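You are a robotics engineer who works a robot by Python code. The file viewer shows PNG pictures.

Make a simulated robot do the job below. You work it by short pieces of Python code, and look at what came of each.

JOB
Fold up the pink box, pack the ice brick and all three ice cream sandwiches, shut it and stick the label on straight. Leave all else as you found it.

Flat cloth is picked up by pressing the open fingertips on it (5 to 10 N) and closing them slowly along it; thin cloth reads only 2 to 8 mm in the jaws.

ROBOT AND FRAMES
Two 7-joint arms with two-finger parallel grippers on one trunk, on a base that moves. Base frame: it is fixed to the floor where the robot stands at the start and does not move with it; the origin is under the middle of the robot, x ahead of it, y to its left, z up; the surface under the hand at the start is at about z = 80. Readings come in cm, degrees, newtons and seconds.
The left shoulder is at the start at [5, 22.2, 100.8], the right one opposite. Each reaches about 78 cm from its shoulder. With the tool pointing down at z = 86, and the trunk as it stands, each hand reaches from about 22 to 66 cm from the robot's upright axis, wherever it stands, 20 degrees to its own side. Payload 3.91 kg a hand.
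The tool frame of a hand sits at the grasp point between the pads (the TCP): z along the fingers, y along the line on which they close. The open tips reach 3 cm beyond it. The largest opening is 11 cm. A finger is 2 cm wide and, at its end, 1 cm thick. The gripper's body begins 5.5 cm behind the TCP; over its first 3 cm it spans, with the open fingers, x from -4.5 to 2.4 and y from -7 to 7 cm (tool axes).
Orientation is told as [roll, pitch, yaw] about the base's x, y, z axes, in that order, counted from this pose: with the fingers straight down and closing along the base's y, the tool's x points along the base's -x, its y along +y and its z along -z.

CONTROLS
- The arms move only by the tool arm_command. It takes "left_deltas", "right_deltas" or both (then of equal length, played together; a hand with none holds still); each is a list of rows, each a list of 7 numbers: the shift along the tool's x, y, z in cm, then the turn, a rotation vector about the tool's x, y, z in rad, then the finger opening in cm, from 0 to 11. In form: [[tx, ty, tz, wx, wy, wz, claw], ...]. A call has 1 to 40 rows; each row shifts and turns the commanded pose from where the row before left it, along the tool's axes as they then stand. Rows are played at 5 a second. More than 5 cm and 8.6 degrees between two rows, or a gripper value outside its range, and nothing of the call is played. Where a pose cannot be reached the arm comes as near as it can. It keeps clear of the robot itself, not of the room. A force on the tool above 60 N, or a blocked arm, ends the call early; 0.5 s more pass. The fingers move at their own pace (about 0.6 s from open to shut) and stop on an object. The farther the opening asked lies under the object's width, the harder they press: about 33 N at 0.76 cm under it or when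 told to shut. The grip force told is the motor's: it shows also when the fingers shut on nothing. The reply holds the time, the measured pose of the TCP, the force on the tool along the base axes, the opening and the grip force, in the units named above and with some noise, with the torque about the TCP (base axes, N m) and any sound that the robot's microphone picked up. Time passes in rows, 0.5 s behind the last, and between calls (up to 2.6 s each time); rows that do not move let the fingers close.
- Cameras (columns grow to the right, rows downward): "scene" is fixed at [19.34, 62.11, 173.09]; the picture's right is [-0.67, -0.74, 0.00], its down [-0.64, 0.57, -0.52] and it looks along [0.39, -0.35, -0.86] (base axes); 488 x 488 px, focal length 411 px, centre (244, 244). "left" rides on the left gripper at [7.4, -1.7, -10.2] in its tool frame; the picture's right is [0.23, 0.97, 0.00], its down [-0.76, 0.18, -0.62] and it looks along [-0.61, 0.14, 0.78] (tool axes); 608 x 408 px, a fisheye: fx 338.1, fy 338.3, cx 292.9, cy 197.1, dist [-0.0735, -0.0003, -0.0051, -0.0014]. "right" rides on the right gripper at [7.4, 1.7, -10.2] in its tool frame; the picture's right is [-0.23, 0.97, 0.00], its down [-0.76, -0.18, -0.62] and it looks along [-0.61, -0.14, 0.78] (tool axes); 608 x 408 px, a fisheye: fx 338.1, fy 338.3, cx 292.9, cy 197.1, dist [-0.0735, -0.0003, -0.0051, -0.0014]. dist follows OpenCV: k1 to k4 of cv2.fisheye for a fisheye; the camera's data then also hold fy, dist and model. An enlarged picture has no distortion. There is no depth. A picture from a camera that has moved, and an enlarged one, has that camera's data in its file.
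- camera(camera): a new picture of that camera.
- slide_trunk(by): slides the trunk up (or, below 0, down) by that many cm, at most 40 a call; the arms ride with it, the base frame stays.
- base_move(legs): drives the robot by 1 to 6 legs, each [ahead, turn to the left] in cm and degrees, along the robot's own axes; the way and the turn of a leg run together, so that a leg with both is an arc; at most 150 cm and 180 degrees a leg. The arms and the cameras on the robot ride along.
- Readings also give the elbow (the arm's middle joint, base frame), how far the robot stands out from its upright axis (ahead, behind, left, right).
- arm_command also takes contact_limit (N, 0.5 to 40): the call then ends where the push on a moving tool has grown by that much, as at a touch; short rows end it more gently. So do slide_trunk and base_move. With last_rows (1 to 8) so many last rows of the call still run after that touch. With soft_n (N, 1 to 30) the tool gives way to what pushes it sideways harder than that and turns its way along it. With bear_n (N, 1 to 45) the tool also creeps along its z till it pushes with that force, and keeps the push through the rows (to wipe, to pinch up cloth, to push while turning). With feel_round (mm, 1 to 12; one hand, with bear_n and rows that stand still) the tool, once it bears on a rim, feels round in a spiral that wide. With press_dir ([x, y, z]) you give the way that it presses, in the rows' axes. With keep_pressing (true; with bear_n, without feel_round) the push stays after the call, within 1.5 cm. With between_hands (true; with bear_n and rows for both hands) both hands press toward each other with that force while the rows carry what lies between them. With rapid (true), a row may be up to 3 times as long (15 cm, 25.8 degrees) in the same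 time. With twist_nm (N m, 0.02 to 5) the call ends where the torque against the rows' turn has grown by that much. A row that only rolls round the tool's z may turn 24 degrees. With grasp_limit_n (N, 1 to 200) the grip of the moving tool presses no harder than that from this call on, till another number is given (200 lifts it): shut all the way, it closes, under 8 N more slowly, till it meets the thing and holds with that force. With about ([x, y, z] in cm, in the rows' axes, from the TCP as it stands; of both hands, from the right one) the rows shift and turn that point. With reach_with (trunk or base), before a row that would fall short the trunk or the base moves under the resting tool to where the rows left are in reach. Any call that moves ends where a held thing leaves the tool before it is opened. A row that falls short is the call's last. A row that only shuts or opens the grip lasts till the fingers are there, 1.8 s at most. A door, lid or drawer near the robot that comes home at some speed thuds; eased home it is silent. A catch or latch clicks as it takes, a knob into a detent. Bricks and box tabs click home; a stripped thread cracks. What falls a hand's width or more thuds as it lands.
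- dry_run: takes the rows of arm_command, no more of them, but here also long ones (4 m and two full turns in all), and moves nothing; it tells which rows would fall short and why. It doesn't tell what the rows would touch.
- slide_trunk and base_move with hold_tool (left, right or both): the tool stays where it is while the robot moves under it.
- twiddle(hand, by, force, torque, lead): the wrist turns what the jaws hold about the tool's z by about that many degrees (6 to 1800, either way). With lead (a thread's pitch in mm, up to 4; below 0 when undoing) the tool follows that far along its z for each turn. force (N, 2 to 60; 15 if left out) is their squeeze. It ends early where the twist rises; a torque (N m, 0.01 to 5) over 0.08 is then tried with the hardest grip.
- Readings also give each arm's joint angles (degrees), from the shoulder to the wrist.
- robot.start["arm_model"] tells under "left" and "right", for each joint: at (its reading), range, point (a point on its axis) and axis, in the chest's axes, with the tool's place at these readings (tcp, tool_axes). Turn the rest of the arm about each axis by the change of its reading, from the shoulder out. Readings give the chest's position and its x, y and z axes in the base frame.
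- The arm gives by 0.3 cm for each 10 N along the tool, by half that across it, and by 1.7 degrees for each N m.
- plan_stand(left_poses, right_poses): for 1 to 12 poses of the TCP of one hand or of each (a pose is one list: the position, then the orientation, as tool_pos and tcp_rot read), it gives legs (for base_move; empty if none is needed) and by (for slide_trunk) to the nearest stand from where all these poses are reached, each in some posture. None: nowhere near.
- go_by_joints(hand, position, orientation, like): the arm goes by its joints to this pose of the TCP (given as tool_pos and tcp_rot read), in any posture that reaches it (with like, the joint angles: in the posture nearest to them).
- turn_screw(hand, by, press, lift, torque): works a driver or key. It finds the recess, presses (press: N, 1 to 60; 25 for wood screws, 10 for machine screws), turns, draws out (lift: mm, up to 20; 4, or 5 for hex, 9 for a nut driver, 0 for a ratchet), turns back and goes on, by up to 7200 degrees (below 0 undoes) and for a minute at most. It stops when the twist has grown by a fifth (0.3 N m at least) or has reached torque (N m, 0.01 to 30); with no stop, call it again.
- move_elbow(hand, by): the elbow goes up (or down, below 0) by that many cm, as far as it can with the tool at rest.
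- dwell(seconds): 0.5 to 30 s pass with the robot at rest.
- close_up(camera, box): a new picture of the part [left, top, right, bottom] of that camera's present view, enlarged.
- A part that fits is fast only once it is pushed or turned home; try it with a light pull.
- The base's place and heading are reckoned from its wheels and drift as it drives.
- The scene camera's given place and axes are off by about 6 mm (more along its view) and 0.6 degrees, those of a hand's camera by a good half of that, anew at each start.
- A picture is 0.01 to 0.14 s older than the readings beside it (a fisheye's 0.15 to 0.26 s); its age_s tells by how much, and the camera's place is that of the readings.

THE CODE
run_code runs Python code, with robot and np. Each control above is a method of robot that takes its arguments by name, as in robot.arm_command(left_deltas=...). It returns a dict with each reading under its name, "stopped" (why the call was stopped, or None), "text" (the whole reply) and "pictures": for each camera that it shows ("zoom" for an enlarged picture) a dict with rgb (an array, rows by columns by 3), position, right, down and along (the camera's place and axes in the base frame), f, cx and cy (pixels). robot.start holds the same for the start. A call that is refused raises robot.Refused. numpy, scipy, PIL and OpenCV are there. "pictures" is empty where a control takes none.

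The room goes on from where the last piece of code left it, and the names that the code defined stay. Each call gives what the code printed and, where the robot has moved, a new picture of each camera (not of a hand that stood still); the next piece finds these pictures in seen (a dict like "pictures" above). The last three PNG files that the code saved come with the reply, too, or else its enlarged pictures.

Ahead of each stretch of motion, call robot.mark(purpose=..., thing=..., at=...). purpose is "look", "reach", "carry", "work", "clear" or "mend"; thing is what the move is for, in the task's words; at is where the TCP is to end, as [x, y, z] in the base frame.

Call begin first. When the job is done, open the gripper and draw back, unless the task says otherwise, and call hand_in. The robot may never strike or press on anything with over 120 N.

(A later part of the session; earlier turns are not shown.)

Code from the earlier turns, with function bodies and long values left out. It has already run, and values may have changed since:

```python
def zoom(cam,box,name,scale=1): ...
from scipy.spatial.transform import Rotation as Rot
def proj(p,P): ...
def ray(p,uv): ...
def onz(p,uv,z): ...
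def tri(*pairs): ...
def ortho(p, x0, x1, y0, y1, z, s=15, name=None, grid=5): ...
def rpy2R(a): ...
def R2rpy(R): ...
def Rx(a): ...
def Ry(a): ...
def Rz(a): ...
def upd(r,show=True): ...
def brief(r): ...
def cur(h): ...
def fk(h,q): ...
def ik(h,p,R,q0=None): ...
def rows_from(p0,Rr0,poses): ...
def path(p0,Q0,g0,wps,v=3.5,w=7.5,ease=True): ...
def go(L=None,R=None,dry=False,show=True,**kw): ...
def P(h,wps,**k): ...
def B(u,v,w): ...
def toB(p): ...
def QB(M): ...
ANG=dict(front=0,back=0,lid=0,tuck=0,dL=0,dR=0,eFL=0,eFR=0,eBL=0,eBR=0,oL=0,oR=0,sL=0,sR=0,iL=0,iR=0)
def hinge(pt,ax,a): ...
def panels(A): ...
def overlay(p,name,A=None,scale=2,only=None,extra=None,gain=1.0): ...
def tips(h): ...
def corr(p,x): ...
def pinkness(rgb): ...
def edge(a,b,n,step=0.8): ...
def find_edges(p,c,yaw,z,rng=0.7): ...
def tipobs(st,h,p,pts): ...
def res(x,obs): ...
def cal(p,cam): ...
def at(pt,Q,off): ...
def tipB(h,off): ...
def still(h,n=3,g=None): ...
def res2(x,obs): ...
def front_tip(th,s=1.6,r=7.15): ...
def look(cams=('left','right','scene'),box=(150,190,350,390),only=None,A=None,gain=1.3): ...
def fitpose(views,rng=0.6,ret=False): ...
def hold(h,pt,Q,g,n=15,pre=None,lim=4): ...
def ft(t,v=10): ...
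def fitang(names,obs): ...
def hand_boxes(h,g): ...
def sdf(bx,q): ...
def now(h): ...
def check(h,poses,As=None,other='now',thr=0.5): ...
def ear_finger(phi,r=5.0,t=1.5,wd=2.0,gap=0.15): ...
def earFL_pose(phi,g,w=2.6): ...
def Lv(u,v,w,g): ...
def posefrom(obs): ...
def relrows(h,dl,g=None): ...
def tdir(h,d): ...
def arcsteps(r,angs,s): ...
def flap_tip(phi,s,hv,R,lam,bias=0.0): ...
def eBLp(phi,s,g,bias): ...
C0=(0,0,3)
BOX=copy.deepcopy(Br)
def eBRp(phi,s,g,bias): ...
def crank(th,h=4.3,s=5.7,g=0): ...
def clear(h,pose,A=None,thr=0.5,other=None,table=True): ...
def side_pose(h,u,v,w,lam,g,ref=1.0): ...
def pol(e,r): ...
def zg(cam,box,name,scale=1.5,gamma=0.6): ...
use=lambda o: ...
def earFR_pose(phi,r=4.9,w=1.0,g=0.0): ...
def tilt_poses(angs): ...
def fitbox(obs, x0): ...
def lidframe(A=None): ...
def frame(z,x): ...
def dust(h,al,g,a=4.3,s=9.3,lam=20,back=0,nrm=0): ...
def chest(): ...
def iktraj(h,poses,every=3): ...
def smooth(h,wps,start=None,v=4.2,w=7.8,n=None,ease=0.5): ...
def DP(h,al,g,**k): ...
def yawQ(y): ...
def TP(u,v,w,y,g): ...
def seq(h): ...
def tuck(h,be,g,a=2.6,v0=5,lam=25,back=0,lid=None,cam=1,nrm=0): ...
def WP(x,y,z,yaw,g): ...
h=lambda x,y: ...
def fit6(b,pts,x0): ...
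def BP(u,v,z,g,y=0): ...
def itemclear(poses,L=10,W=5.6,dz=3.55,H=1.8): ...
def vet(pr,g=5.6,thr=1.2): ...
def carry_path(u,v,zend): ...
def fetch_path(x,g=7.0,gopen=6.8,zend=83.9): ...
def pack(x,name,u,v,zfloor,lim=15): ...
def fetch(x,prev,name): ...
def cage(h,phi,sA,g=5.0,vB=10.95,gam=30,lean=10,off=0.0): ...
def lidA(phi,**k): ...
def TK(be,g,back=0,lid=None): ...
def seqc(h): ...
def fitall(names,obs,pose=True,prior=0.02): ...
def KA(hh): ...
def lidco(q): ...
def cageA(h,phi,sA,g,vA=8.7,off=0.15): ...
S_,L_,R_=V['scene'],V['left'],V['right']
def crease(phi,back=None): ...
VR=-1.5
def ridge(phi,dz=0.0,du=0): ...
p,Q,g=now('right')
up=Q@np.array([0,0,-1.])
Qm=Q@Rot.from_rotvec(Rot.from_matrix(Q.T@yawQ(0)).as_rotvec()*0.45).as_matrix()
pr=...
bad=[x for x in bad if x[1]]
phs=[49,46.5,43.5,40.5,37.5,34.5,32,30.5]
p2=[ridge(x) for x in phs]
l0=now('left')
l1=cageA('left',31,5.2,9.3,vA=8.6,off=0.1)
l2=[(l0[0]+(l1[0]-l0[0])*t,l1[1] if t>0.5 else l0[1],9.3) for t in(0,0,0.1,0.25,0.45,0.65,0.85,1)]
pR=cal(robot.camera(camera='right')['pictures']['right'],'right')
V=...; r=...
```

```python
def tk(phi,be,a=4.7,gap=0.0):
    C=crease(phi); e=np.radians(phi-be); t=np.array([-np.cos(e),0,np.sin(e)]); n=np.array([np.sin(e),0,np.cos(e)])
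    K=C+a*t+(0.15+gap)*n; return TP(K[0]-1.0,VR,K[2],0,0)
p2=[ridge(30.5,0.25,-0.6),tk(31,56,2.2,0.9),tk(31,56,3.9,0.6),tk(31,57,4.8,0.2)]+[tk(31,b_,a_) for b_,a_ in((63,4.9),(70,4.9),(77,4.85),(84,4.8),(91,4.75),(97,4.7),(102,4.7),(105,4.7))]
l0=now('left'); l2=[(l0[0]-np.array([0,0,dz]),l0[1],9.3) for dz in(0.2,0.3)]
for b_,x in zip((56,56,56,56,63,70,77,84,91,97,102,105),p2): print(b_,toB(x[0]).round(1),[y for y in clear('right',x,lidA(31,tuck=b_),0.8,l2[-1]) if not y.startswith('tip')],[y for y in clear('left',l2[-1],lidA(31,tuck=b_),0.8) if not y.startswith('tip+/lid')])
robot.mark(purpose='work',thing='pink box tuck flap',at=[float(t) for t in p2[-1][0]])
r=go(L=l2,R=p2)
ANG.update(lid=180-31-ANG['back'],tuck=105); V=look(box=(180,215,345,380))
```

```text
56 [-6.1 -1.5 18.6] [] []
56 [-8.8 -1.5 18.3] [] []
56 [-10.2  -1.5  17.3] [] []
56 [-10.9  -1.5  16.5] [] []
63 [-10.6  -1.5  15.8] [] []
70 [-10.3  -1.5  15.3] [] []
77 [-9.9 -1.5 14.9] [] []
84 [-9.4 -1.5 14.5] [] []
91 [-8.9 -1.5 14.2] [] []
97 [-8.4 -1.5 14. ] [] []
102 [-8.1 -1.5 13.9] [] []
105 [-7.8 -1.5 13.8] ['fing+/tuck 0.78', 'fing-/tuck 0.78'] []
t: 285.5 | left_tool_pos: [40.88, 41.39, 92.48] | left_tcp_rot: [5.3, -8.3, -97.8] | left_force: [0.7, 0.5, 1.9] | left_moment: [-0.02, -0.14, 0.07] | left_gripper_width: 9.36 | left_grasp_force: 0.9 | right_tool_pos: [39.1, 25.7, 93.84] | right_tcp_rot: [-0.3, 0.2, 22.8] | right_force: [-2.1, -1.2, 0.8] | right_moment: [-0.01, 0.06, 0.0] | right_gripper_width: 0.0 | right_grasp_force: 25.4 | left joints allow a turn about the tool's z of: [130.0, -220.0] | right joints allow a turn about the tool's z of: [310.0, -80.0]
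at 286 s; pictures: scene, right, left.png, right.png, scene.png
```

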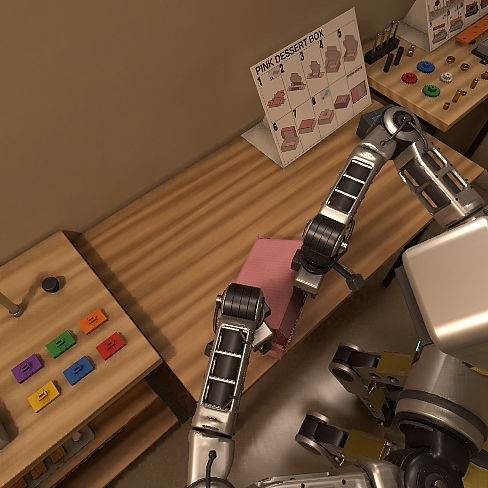

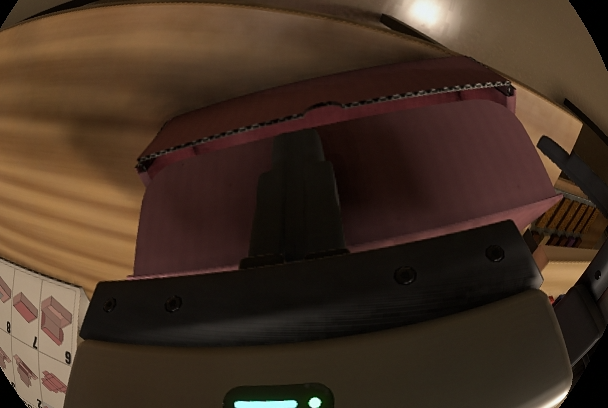

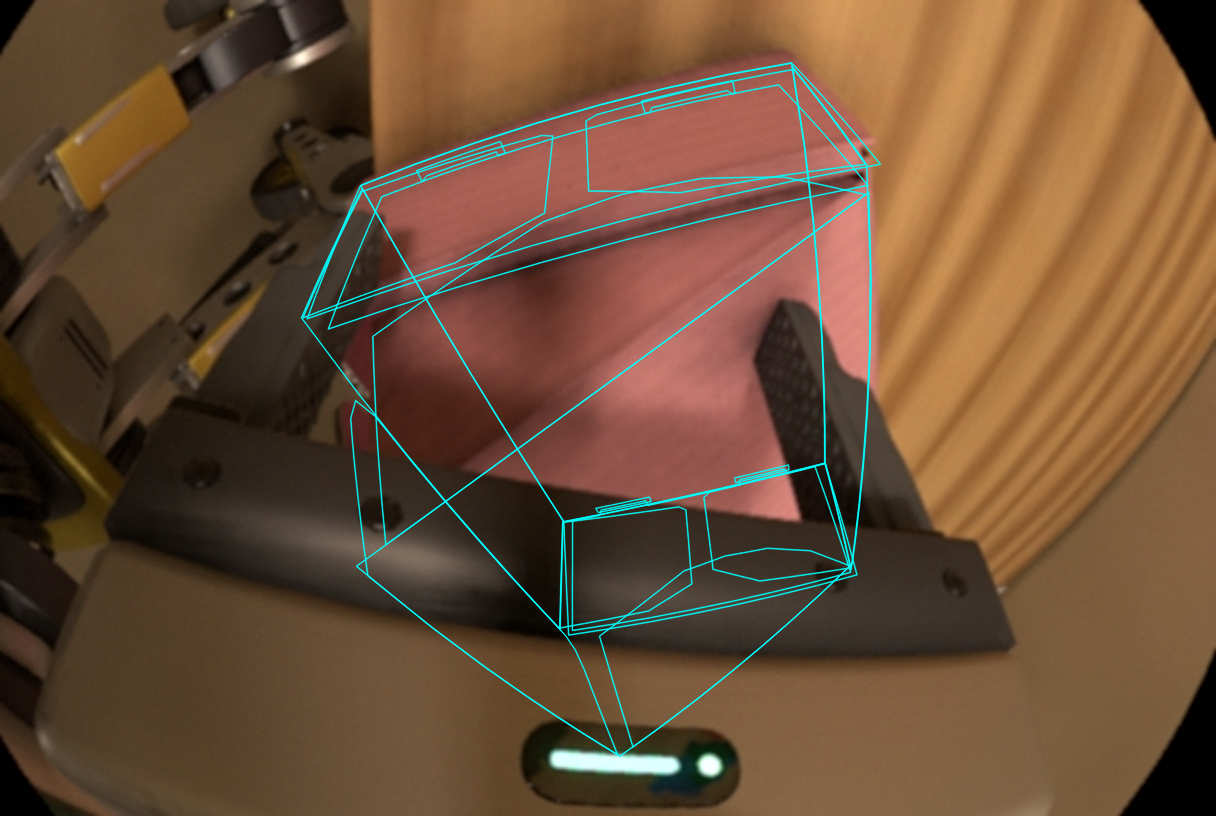

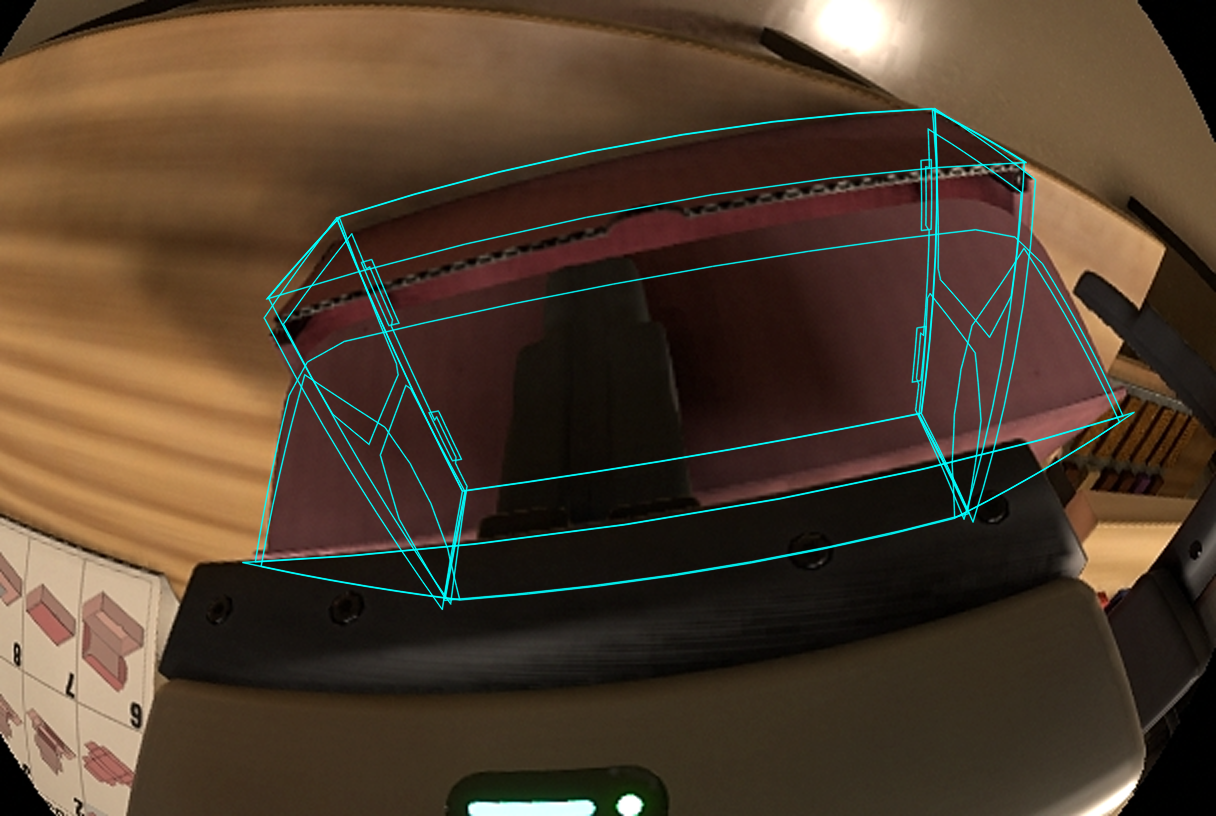

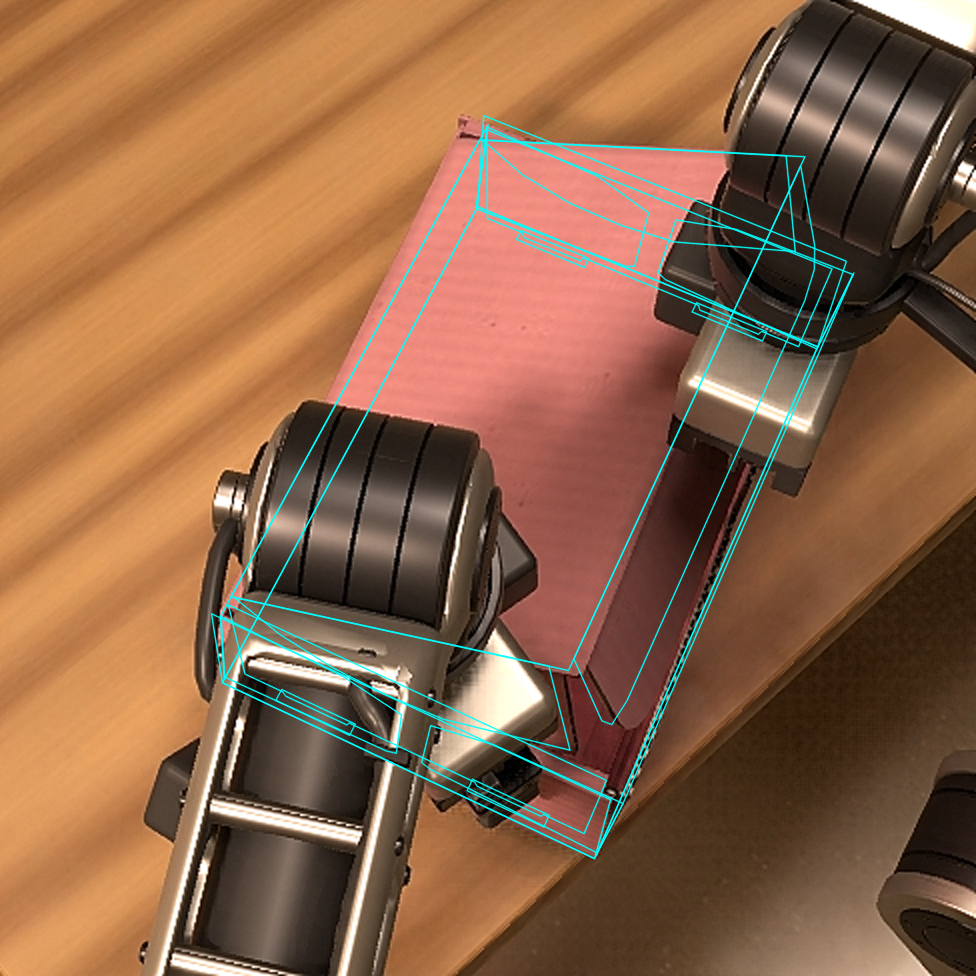

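```python
S_,L_,R_=V['scene'],V['left'],V['right']
ANG.update(tuck=98)
fitall(['front','back','lid','tuck'],[(S_,h(596,858),(-8.1,12.25,0)),(S_,h(622,800),'front',1),(S_,h(572,672),'lid',1),(S_,h(462,139),'lid',3),(S_,h(380,297),'lid',(0,3)),
 (L_,h(790,50),(8.1,12.25,0)),(L_,h(870,158),'back',1),(R_,h(1026,168),'front',1),(R_,h(277,318),'front',2),(R_,h(1125,393),'lid',1),(R_,h(253,556),'lid',2),(R_,h(940,200),'tuck',(3,4)),(R_,h(700,232),'tuck',(3,4)),(R_,h(450,290),'tuck',(3,4)),(S_,h(660,675),'tuck',(3,4)),(S_,h(700,575),'tuck',(3,4))],prior=0.005)
pn=panels(ANG); print(pn['tuck'][3],pn['tuck'][0],pn['front'][1])
for hh in('left',): print(hh,[lidco(q).round(2) for q in KA(hh)],[q.round(2) for q in KA(hh)])
print(tipB('right',(-1,0,3)))
overlay(S_,'scene.png',gain=1.3); overlay(R_,'right.png',gain=1.8,only=['tuck','front','lid'])
zg('right',[400,30,580,210],'z.png',1.5,0.5);
```

```text
moved [0.31 0.07 0.  ] yaw 24.02 {'front': np.float64(87.4), 'back': np.float64(91.3), 'lid': np.float64(60.2), 'tuck': np.float64(95.9)} phi 28.5 res 0.19
[-8.13  9.    8.65] [-5.61 10.7  14.7 ] [-8.32 12.    7.29]
left [array([ 5.34,  8.47, -0.13]), array([11.9 , 13.24,  4.4 ])] [array([ 3.21,  8.47, 10.06]), array([-4.73, 13.24,  9.21])]
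[-7.27 -1.44 10.81]
at 286 s; pictures: scene.png, right.png, z.png
```

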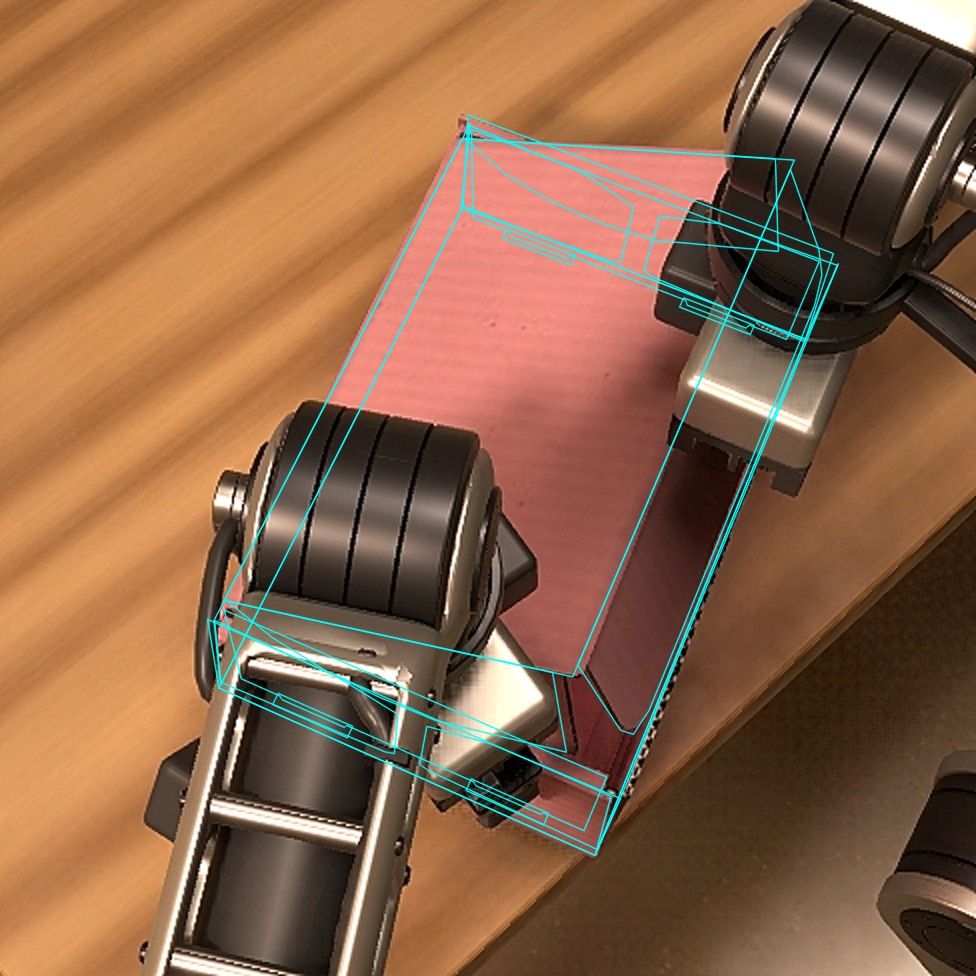

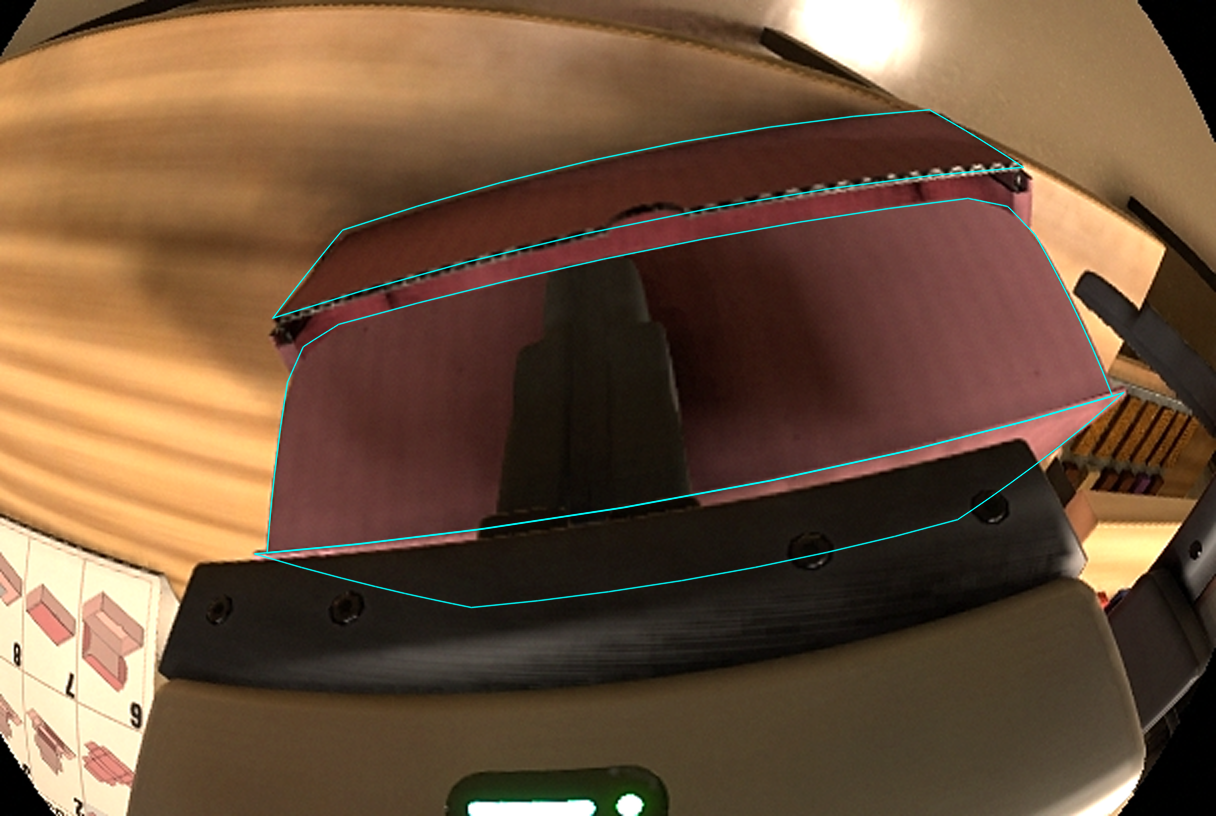

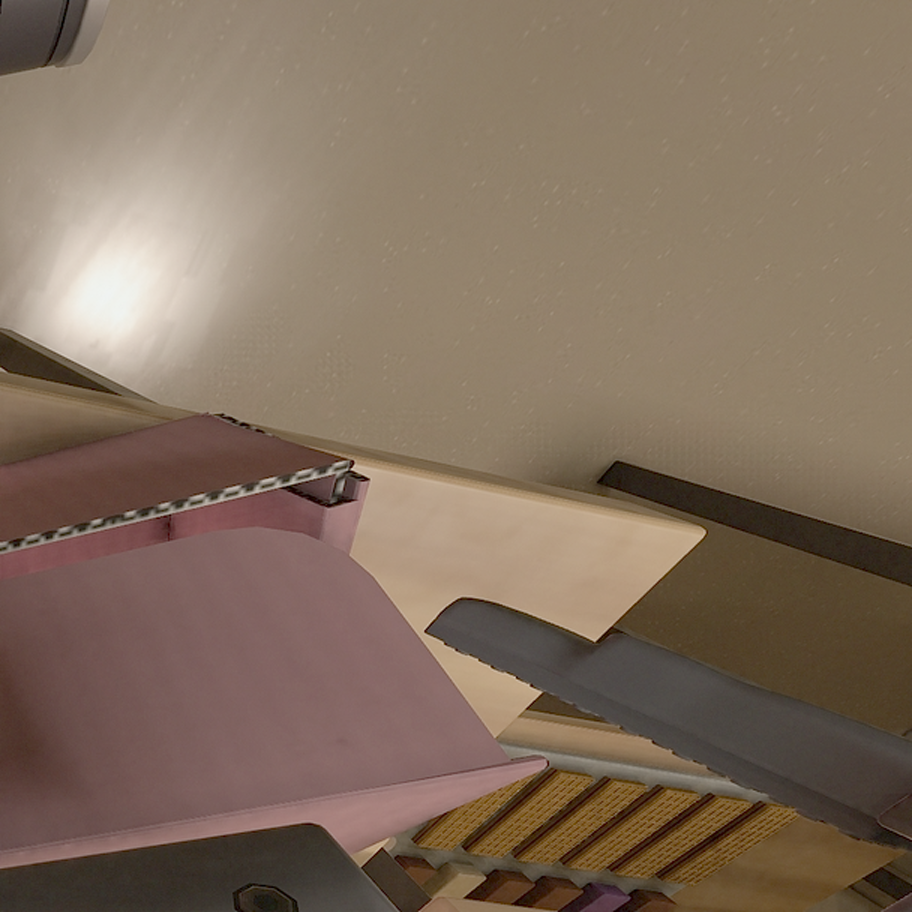

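```python
def KP(u,v,w): return TP(u-1.0,v,w,0,0)
l0=now('left')
def LD(dz,du=0): return (l0[0]-np.array([0,0,dz])+Rz(BOX['yaw'])@np.array([du,0,0]),l0[1],9.3)
p2=[KP(-7.4,-0.6,10.45),KP(-7.45,0.5,10.05),KP(-7.4,1.6,9.7),KP(-7.3,2.3,9.45),KP(-7.15,2.5,9.2),KP(-7.05,2.5,9.0),KP(-7.0,2.5,8.9)]
l2=[LD(0),LD(0),LD(0.05),LD(0.12),LD(0.2),LD(0.27),LD(0.3)]
print([clear('right',x,None,0.0,l2[-1]) for x in p2[-1:]])
d=go(L=l2,R=p2,dry=True)
if 'every row' in d['text']:
    r=go(L=l2,R=p2)
    ANG.update(lid=180-25.5-ANG['back'],tuck=102); V=look(cams=('right','scene'),box=(180,215,345,380),only=['tuck','front','lid'],gain=1.6)
    V['left']=cal(robot.camera(camera='left')['pictures']['left'],'left'); zg('right',[400,30,580,210],'z.png',1.5,0.5)
```

```text
[['tip+/tuck -0.30', 'tip-/tuck -0.30']]
dry: every row is in reach
t: 287.2 | left_tool_pos: [40.81, 41.38, 92.21] | left_tcp_rot: [5.3, -8.2, -97.8] | left_force: [-0.9, 1.6, 4.2] | left_moment: [-0.03, -0.2, 0.06] | left_gripper_width: 9.31 | left_grasp_force: 0.8 | right_tool_pos: [37.6, 29.37, 91.72] | right_tcp_rot: [0.4, 0.1, 23.9] | right_force: [-2.5, -0.5, 1.7] | right_moment: [-0.03, 0.07, 0.01] | right_gripper_width: 0.0 | right_grasp_force: 25.5 | left joints allow a turn about the tool's z of: [130.0, -220.0] | right joints allow a turn about the tool's z of: [320.0, -80.0]
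at 287 s; pictures: scene, right, right.png, scene.png, z.png
```

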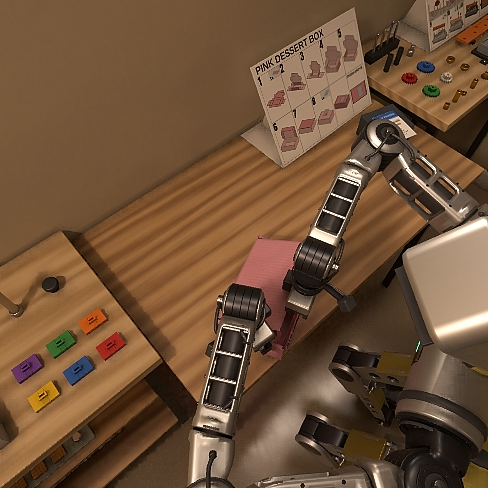

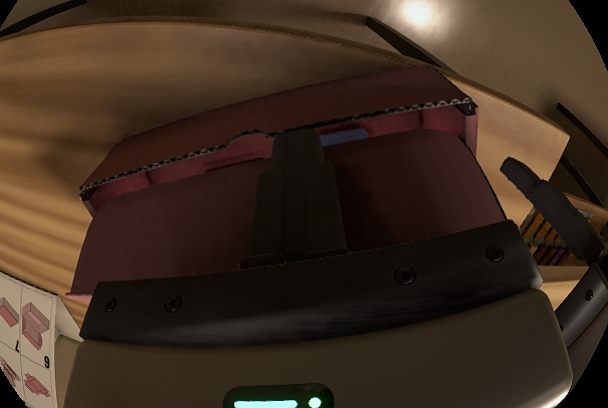

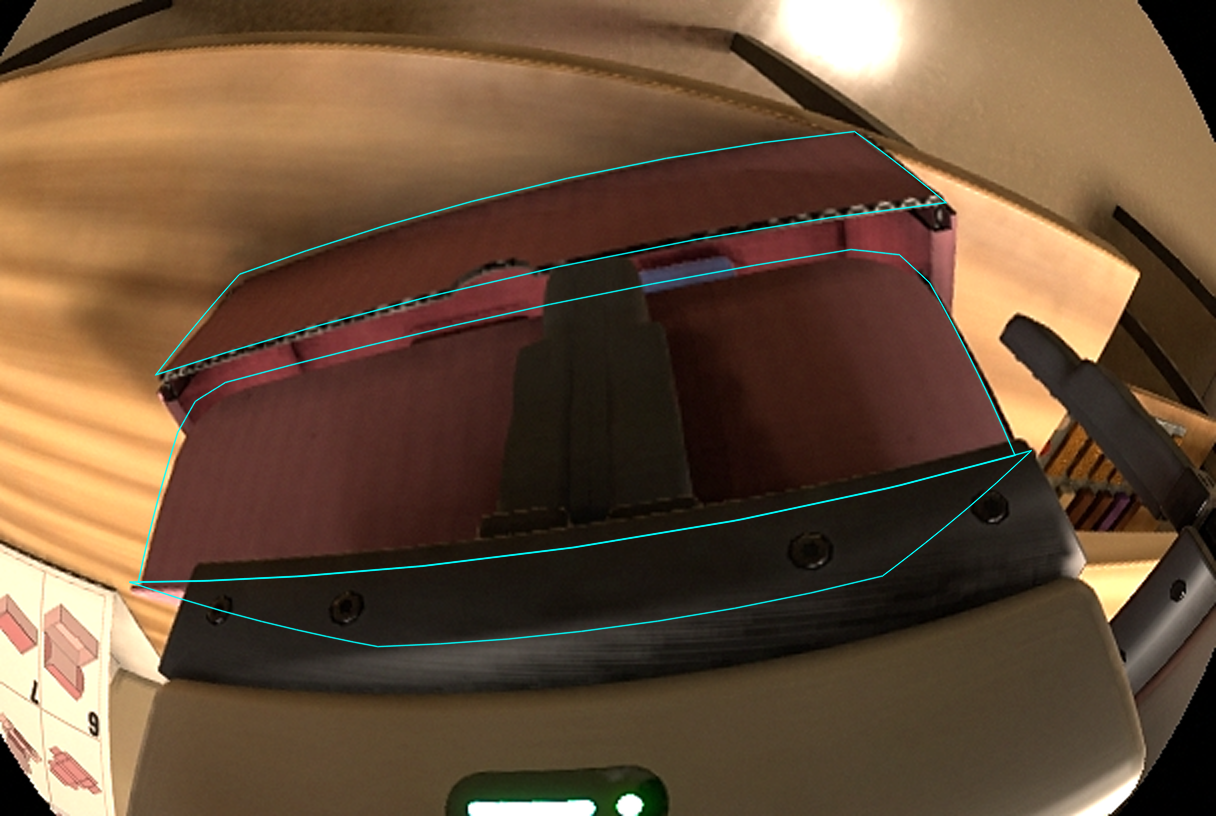

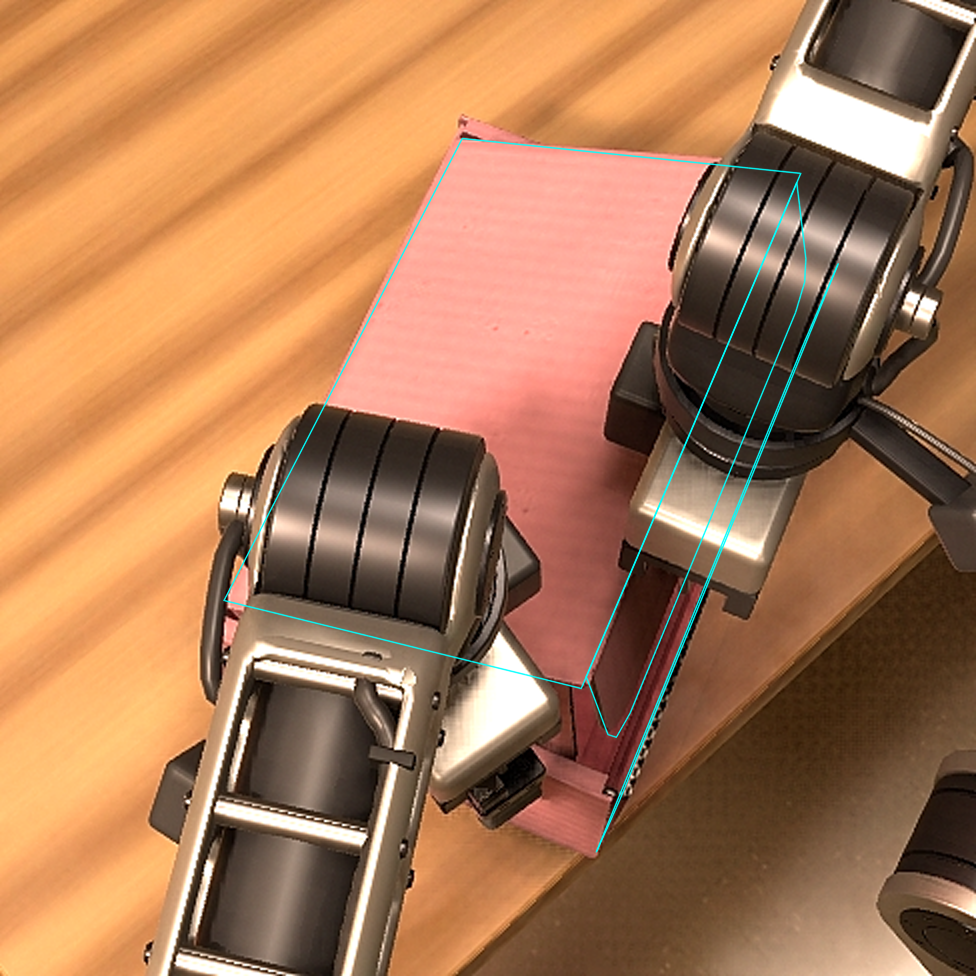

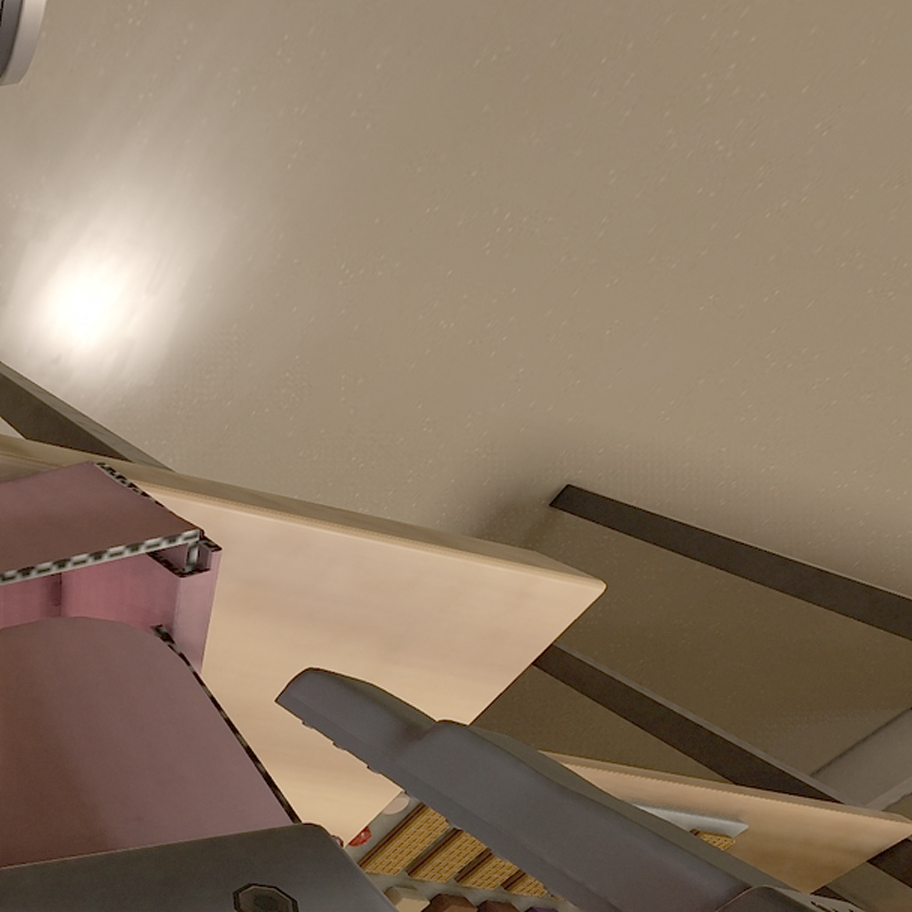

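```python
l0=now('left')
l2=[LD(x,-0.1*x) for x in(0.2,0.45,0.7,0.95,1.2,1.35)]
p2=[KP(-7.0,2.5,8.7),KP(-7.0,2.5,8.6),KP(-7.1,2.5,8.55),KP(-7.2,2.5,8.55),KP(-7.45,2.5,8.55),KP(-7.7,2.5,8.6)]
r=go(L=l2,R=p2)
ANG.update(lid=180-15-ANG['back'],tuck=98); V=look(cams=('right','left','scene'),box=(180,215,345,380),only=['tuck','front','lid'],gain=1.6)
```

```text
t: 288.9 | left_tool_pos: [40.86, 41.17, 91.07] | left_tcp_rot: [6.0, -8.5, -98.3] | left_force: [-2.0, -0.8, 10.9] | left_moment: [-0.07, -0.46, -0.01] | left_gripper_width: 9.3 | left_grasp_force: 0.1 | right_tool_pos: [37.23, 29.04, 91.8] | right_tcp_rot: [0.0, -0.2, 23.9] | right_force: [-0.4, 0.0, 0.9] | right_moment: [0.0, -0.01, 0.03] | right_gripper_width: 0.0 | right_grasp_force: 25.5 | left joints allow a turn about the tool's z of: [130.0, -220.0] | right joints allow a turn about the tool's z of: [320.0, -80.0]
at 289 s; pictures: scene, right, left, right.png, left.png, scene.png
```

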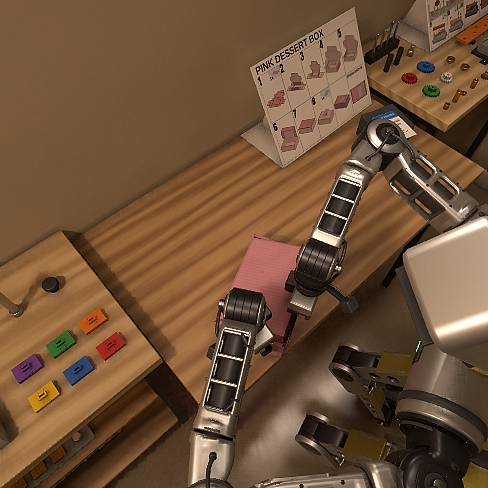

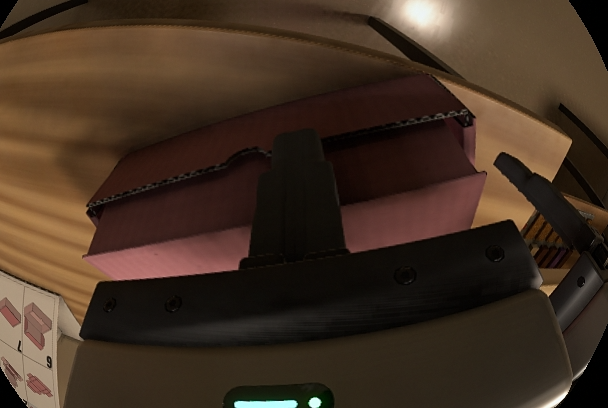

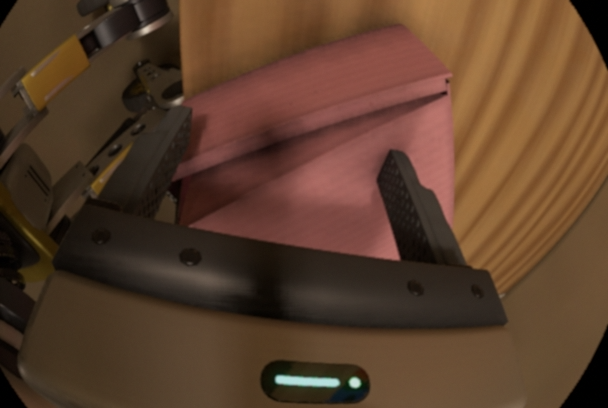

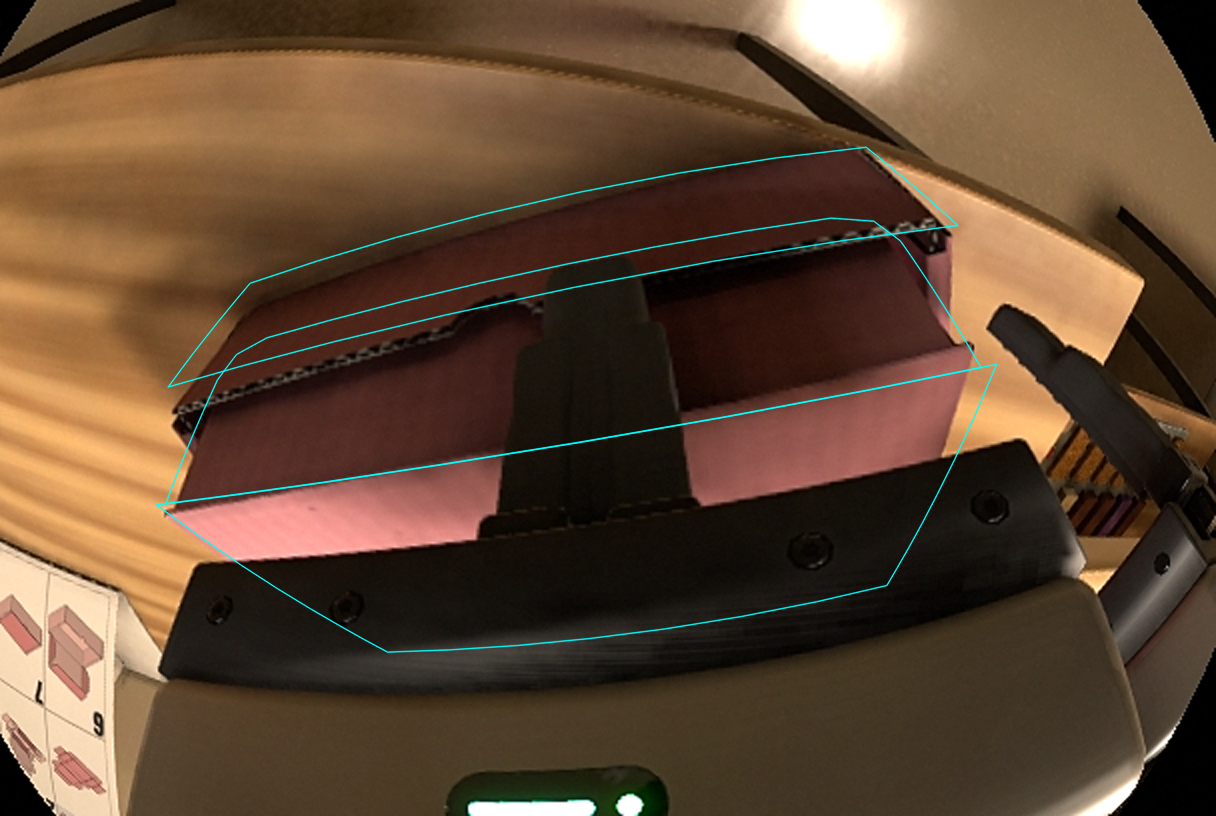

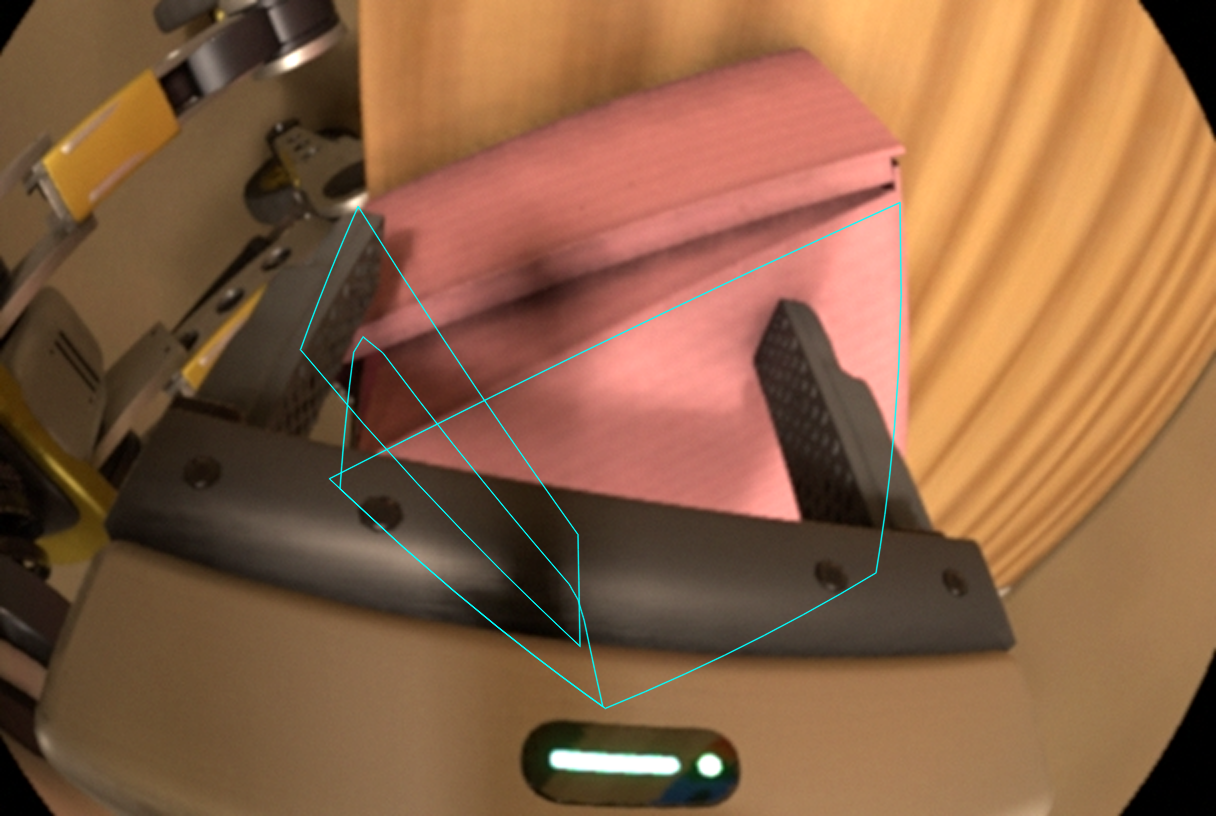

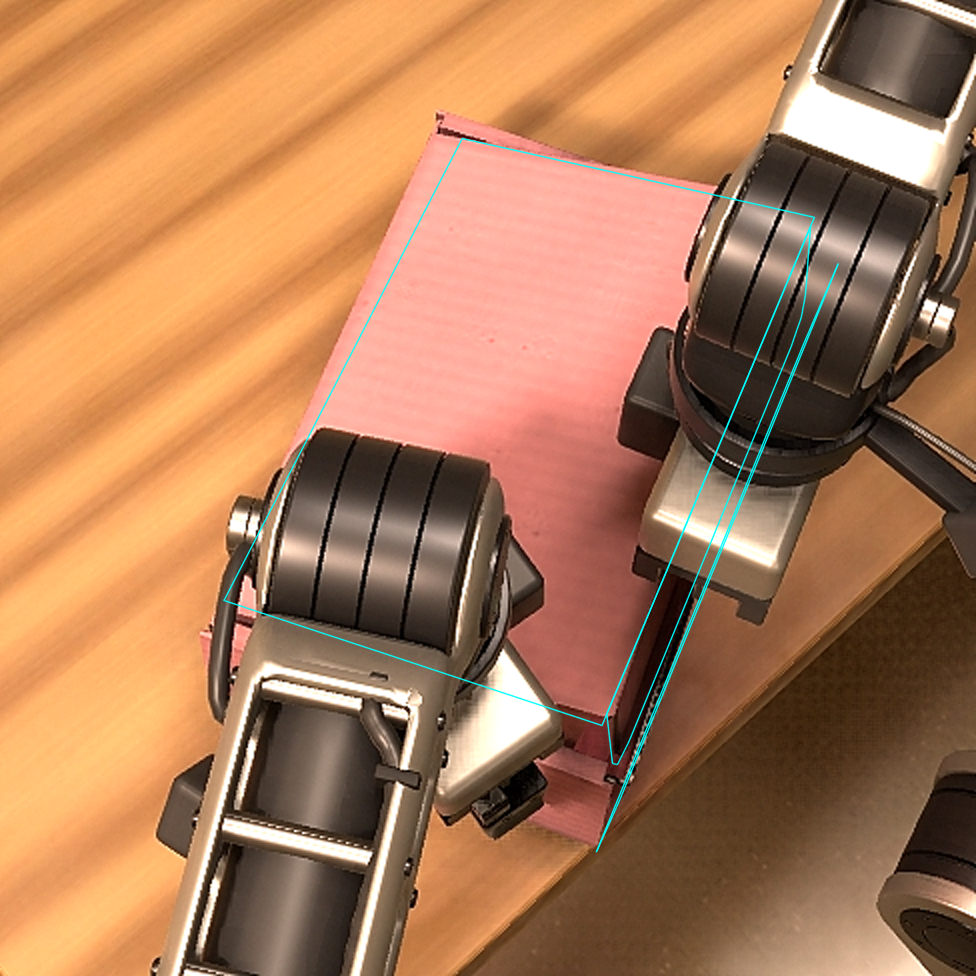

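```python
S_,L_,R_=V['scene'],V['left'],V['right']
fitall(['front','back','lid'],[(S_,h(592,846),(-8.1,12.25,0)),(S_,h(626,782),'front',1),(S_,h(610,716),'lid',1),(S_,h(436,137),'lid',3),
 (L_,h(803,47),(8.1,12.25,0)),(L_,h(900,192),'lid',0),(R_,h(944,225),'front',1),(R_,h(176,410),'front',2),(R_,h(972,344),'lid',1),(R_,h(165,513),'lid',2),(R_,h(865,148),(-8.1,12.25,0))],prior=0.005)
ph=180-ANG['back']-ANG['lid']; print(crease(ph),tipB('right',(-1,0,3)),[q.round(2) for q in KA('left')],BOX)
overlay(S_,'scene.png',gain=1.3)
```

```text
moved [ 0.73 -0.07  0.  ] yaw 26.67 {'front': np.float64(85.5), 'back': np.float64(93.5), 'lid': np.float64(73.4)} phi 13.2 res 0.2
[-7.33  0.   10.87] [-8.2   2.87  8.77] [array([2.74, 8.18, 8.72]), array([-4.92, 13.37,  7.76])] {'c': array([46.77, 30.57, 80.03]), 'yaw': np.float64(26.672528969123622)}
at 289 s; pictures: scene.png
```

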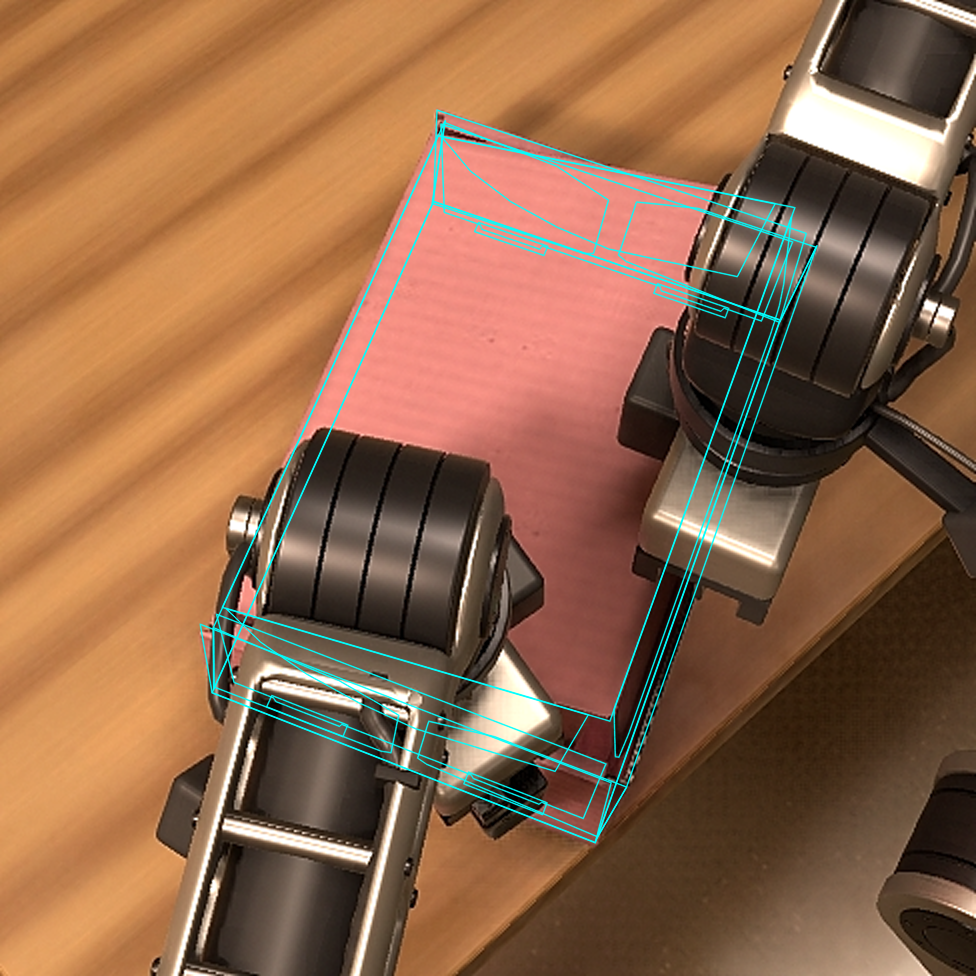

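```python
l0=now('left')
p2=[TP(-9.4,2.5,9.6,-1,0),TP(-9.2,2.0,11.3,0,0),TP(-7.8,1.1,12.1,0,0),TP(-6.5,0.3,11.9,0,0),TP(-6.2,0,11.2,0,0),TP(-6.25,0,10.3,0,0),TP(-6.35,0,9.4,0,0),TP(-6.4,0,8.6,0,0),TP(-6.4,0,8.1,0,0)]
def LU(dz,dv,g): return (l0[0]+np.array([0,0,dz])+Rz(BOX['yaw'])@np.array([0,dv,0]),l0[1],g)
l2=[LU(0,0,9.3)]*5+[LU(0.6,0,9.3),LU(2.5,0.6,8.5),LU(4.8,2,7),LU(6,3,6)]
print([[y for y in clear('right',a_,None,0.3,b_)] for a_,b_ in zip(p2[:5],l2)])
robot.mark(purpose='work',thing='pink box lid',at=[float(t) for t in TP(-6.4,0,7.3,0,0)[0]])
r=go(L=l2,R=p2)
if not r['stopped']:
    r=upd(robot.arm_command(right_deltas=relrows('right',[(0,0,-0.3)]*4,0),contact_limit=6.0))
print(tipB('right',C0))
ANG.update(lid=180-0-ANG['back'],tuck=90); V=look(cams=('right','left','scene'),box=(180,215,345,380),only=['none'],gain=1.3)
```

```text
[[], [], [], [], []]
t: 291.2 | left_tool_pos: [39.61, 44.04, 96.58] | left_tcp_rot: [5.1, -8.4, -98.0] | left_force: [0.0, 0.6, 0.6] | left_moment: [0.03, 0.01, 0.0] | left_gripper_width: 6.03 | left_grasp_force: 0.1 | right_tool_pos: [41.12, 27.71, 91.15] | right_tcp_rot: [-0.3, 0.1, 26.8] | right_force: [2.6, -0.4, 1.8] | right_moment: [0.01, 0.03, 0.0] | right_gripper_width: 0.0 | right_grasp_force: 26.0 | left joints allow a turn about the tool's z of: [120.0, -220.0] | right joints allow a turn about the tool's z of: [310.0, -70.0]
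t: 292.7 | left_tool_pos: [39.59, 44.04, 96.58] | left_tcp_rot: [5.1, -8.3, -98.1] | left_force: [0.4, -0.6, -0.7] | left_moment: [0.0, 0.02, 0.01] | left_gripper_width: 6.03 | left_grasp_force: 0.0 | right_tool_pos: [41.06, 27.83, 90.13] | right_tcp_rot: [-0.2, 0.1, 26.8] | right_force: [-0.4, -0.1, 1.2] | right_moment: [0.01, -0.03, 0.04] | right_gripper_width: 0.0 | right_grasp_force: 25.3 | right joints allow a turn about the tool's z of: [310.0, -70.0] | stopped in row 4 (right hand): the force on the tool changed by as much as was asked; the commanded pose now lies on the row's line, as far along as the tool got
[-6.34  0.1   7.1 ]
at 293 s; pictures: scene, right, left, right.png, left.png, scene.png
```

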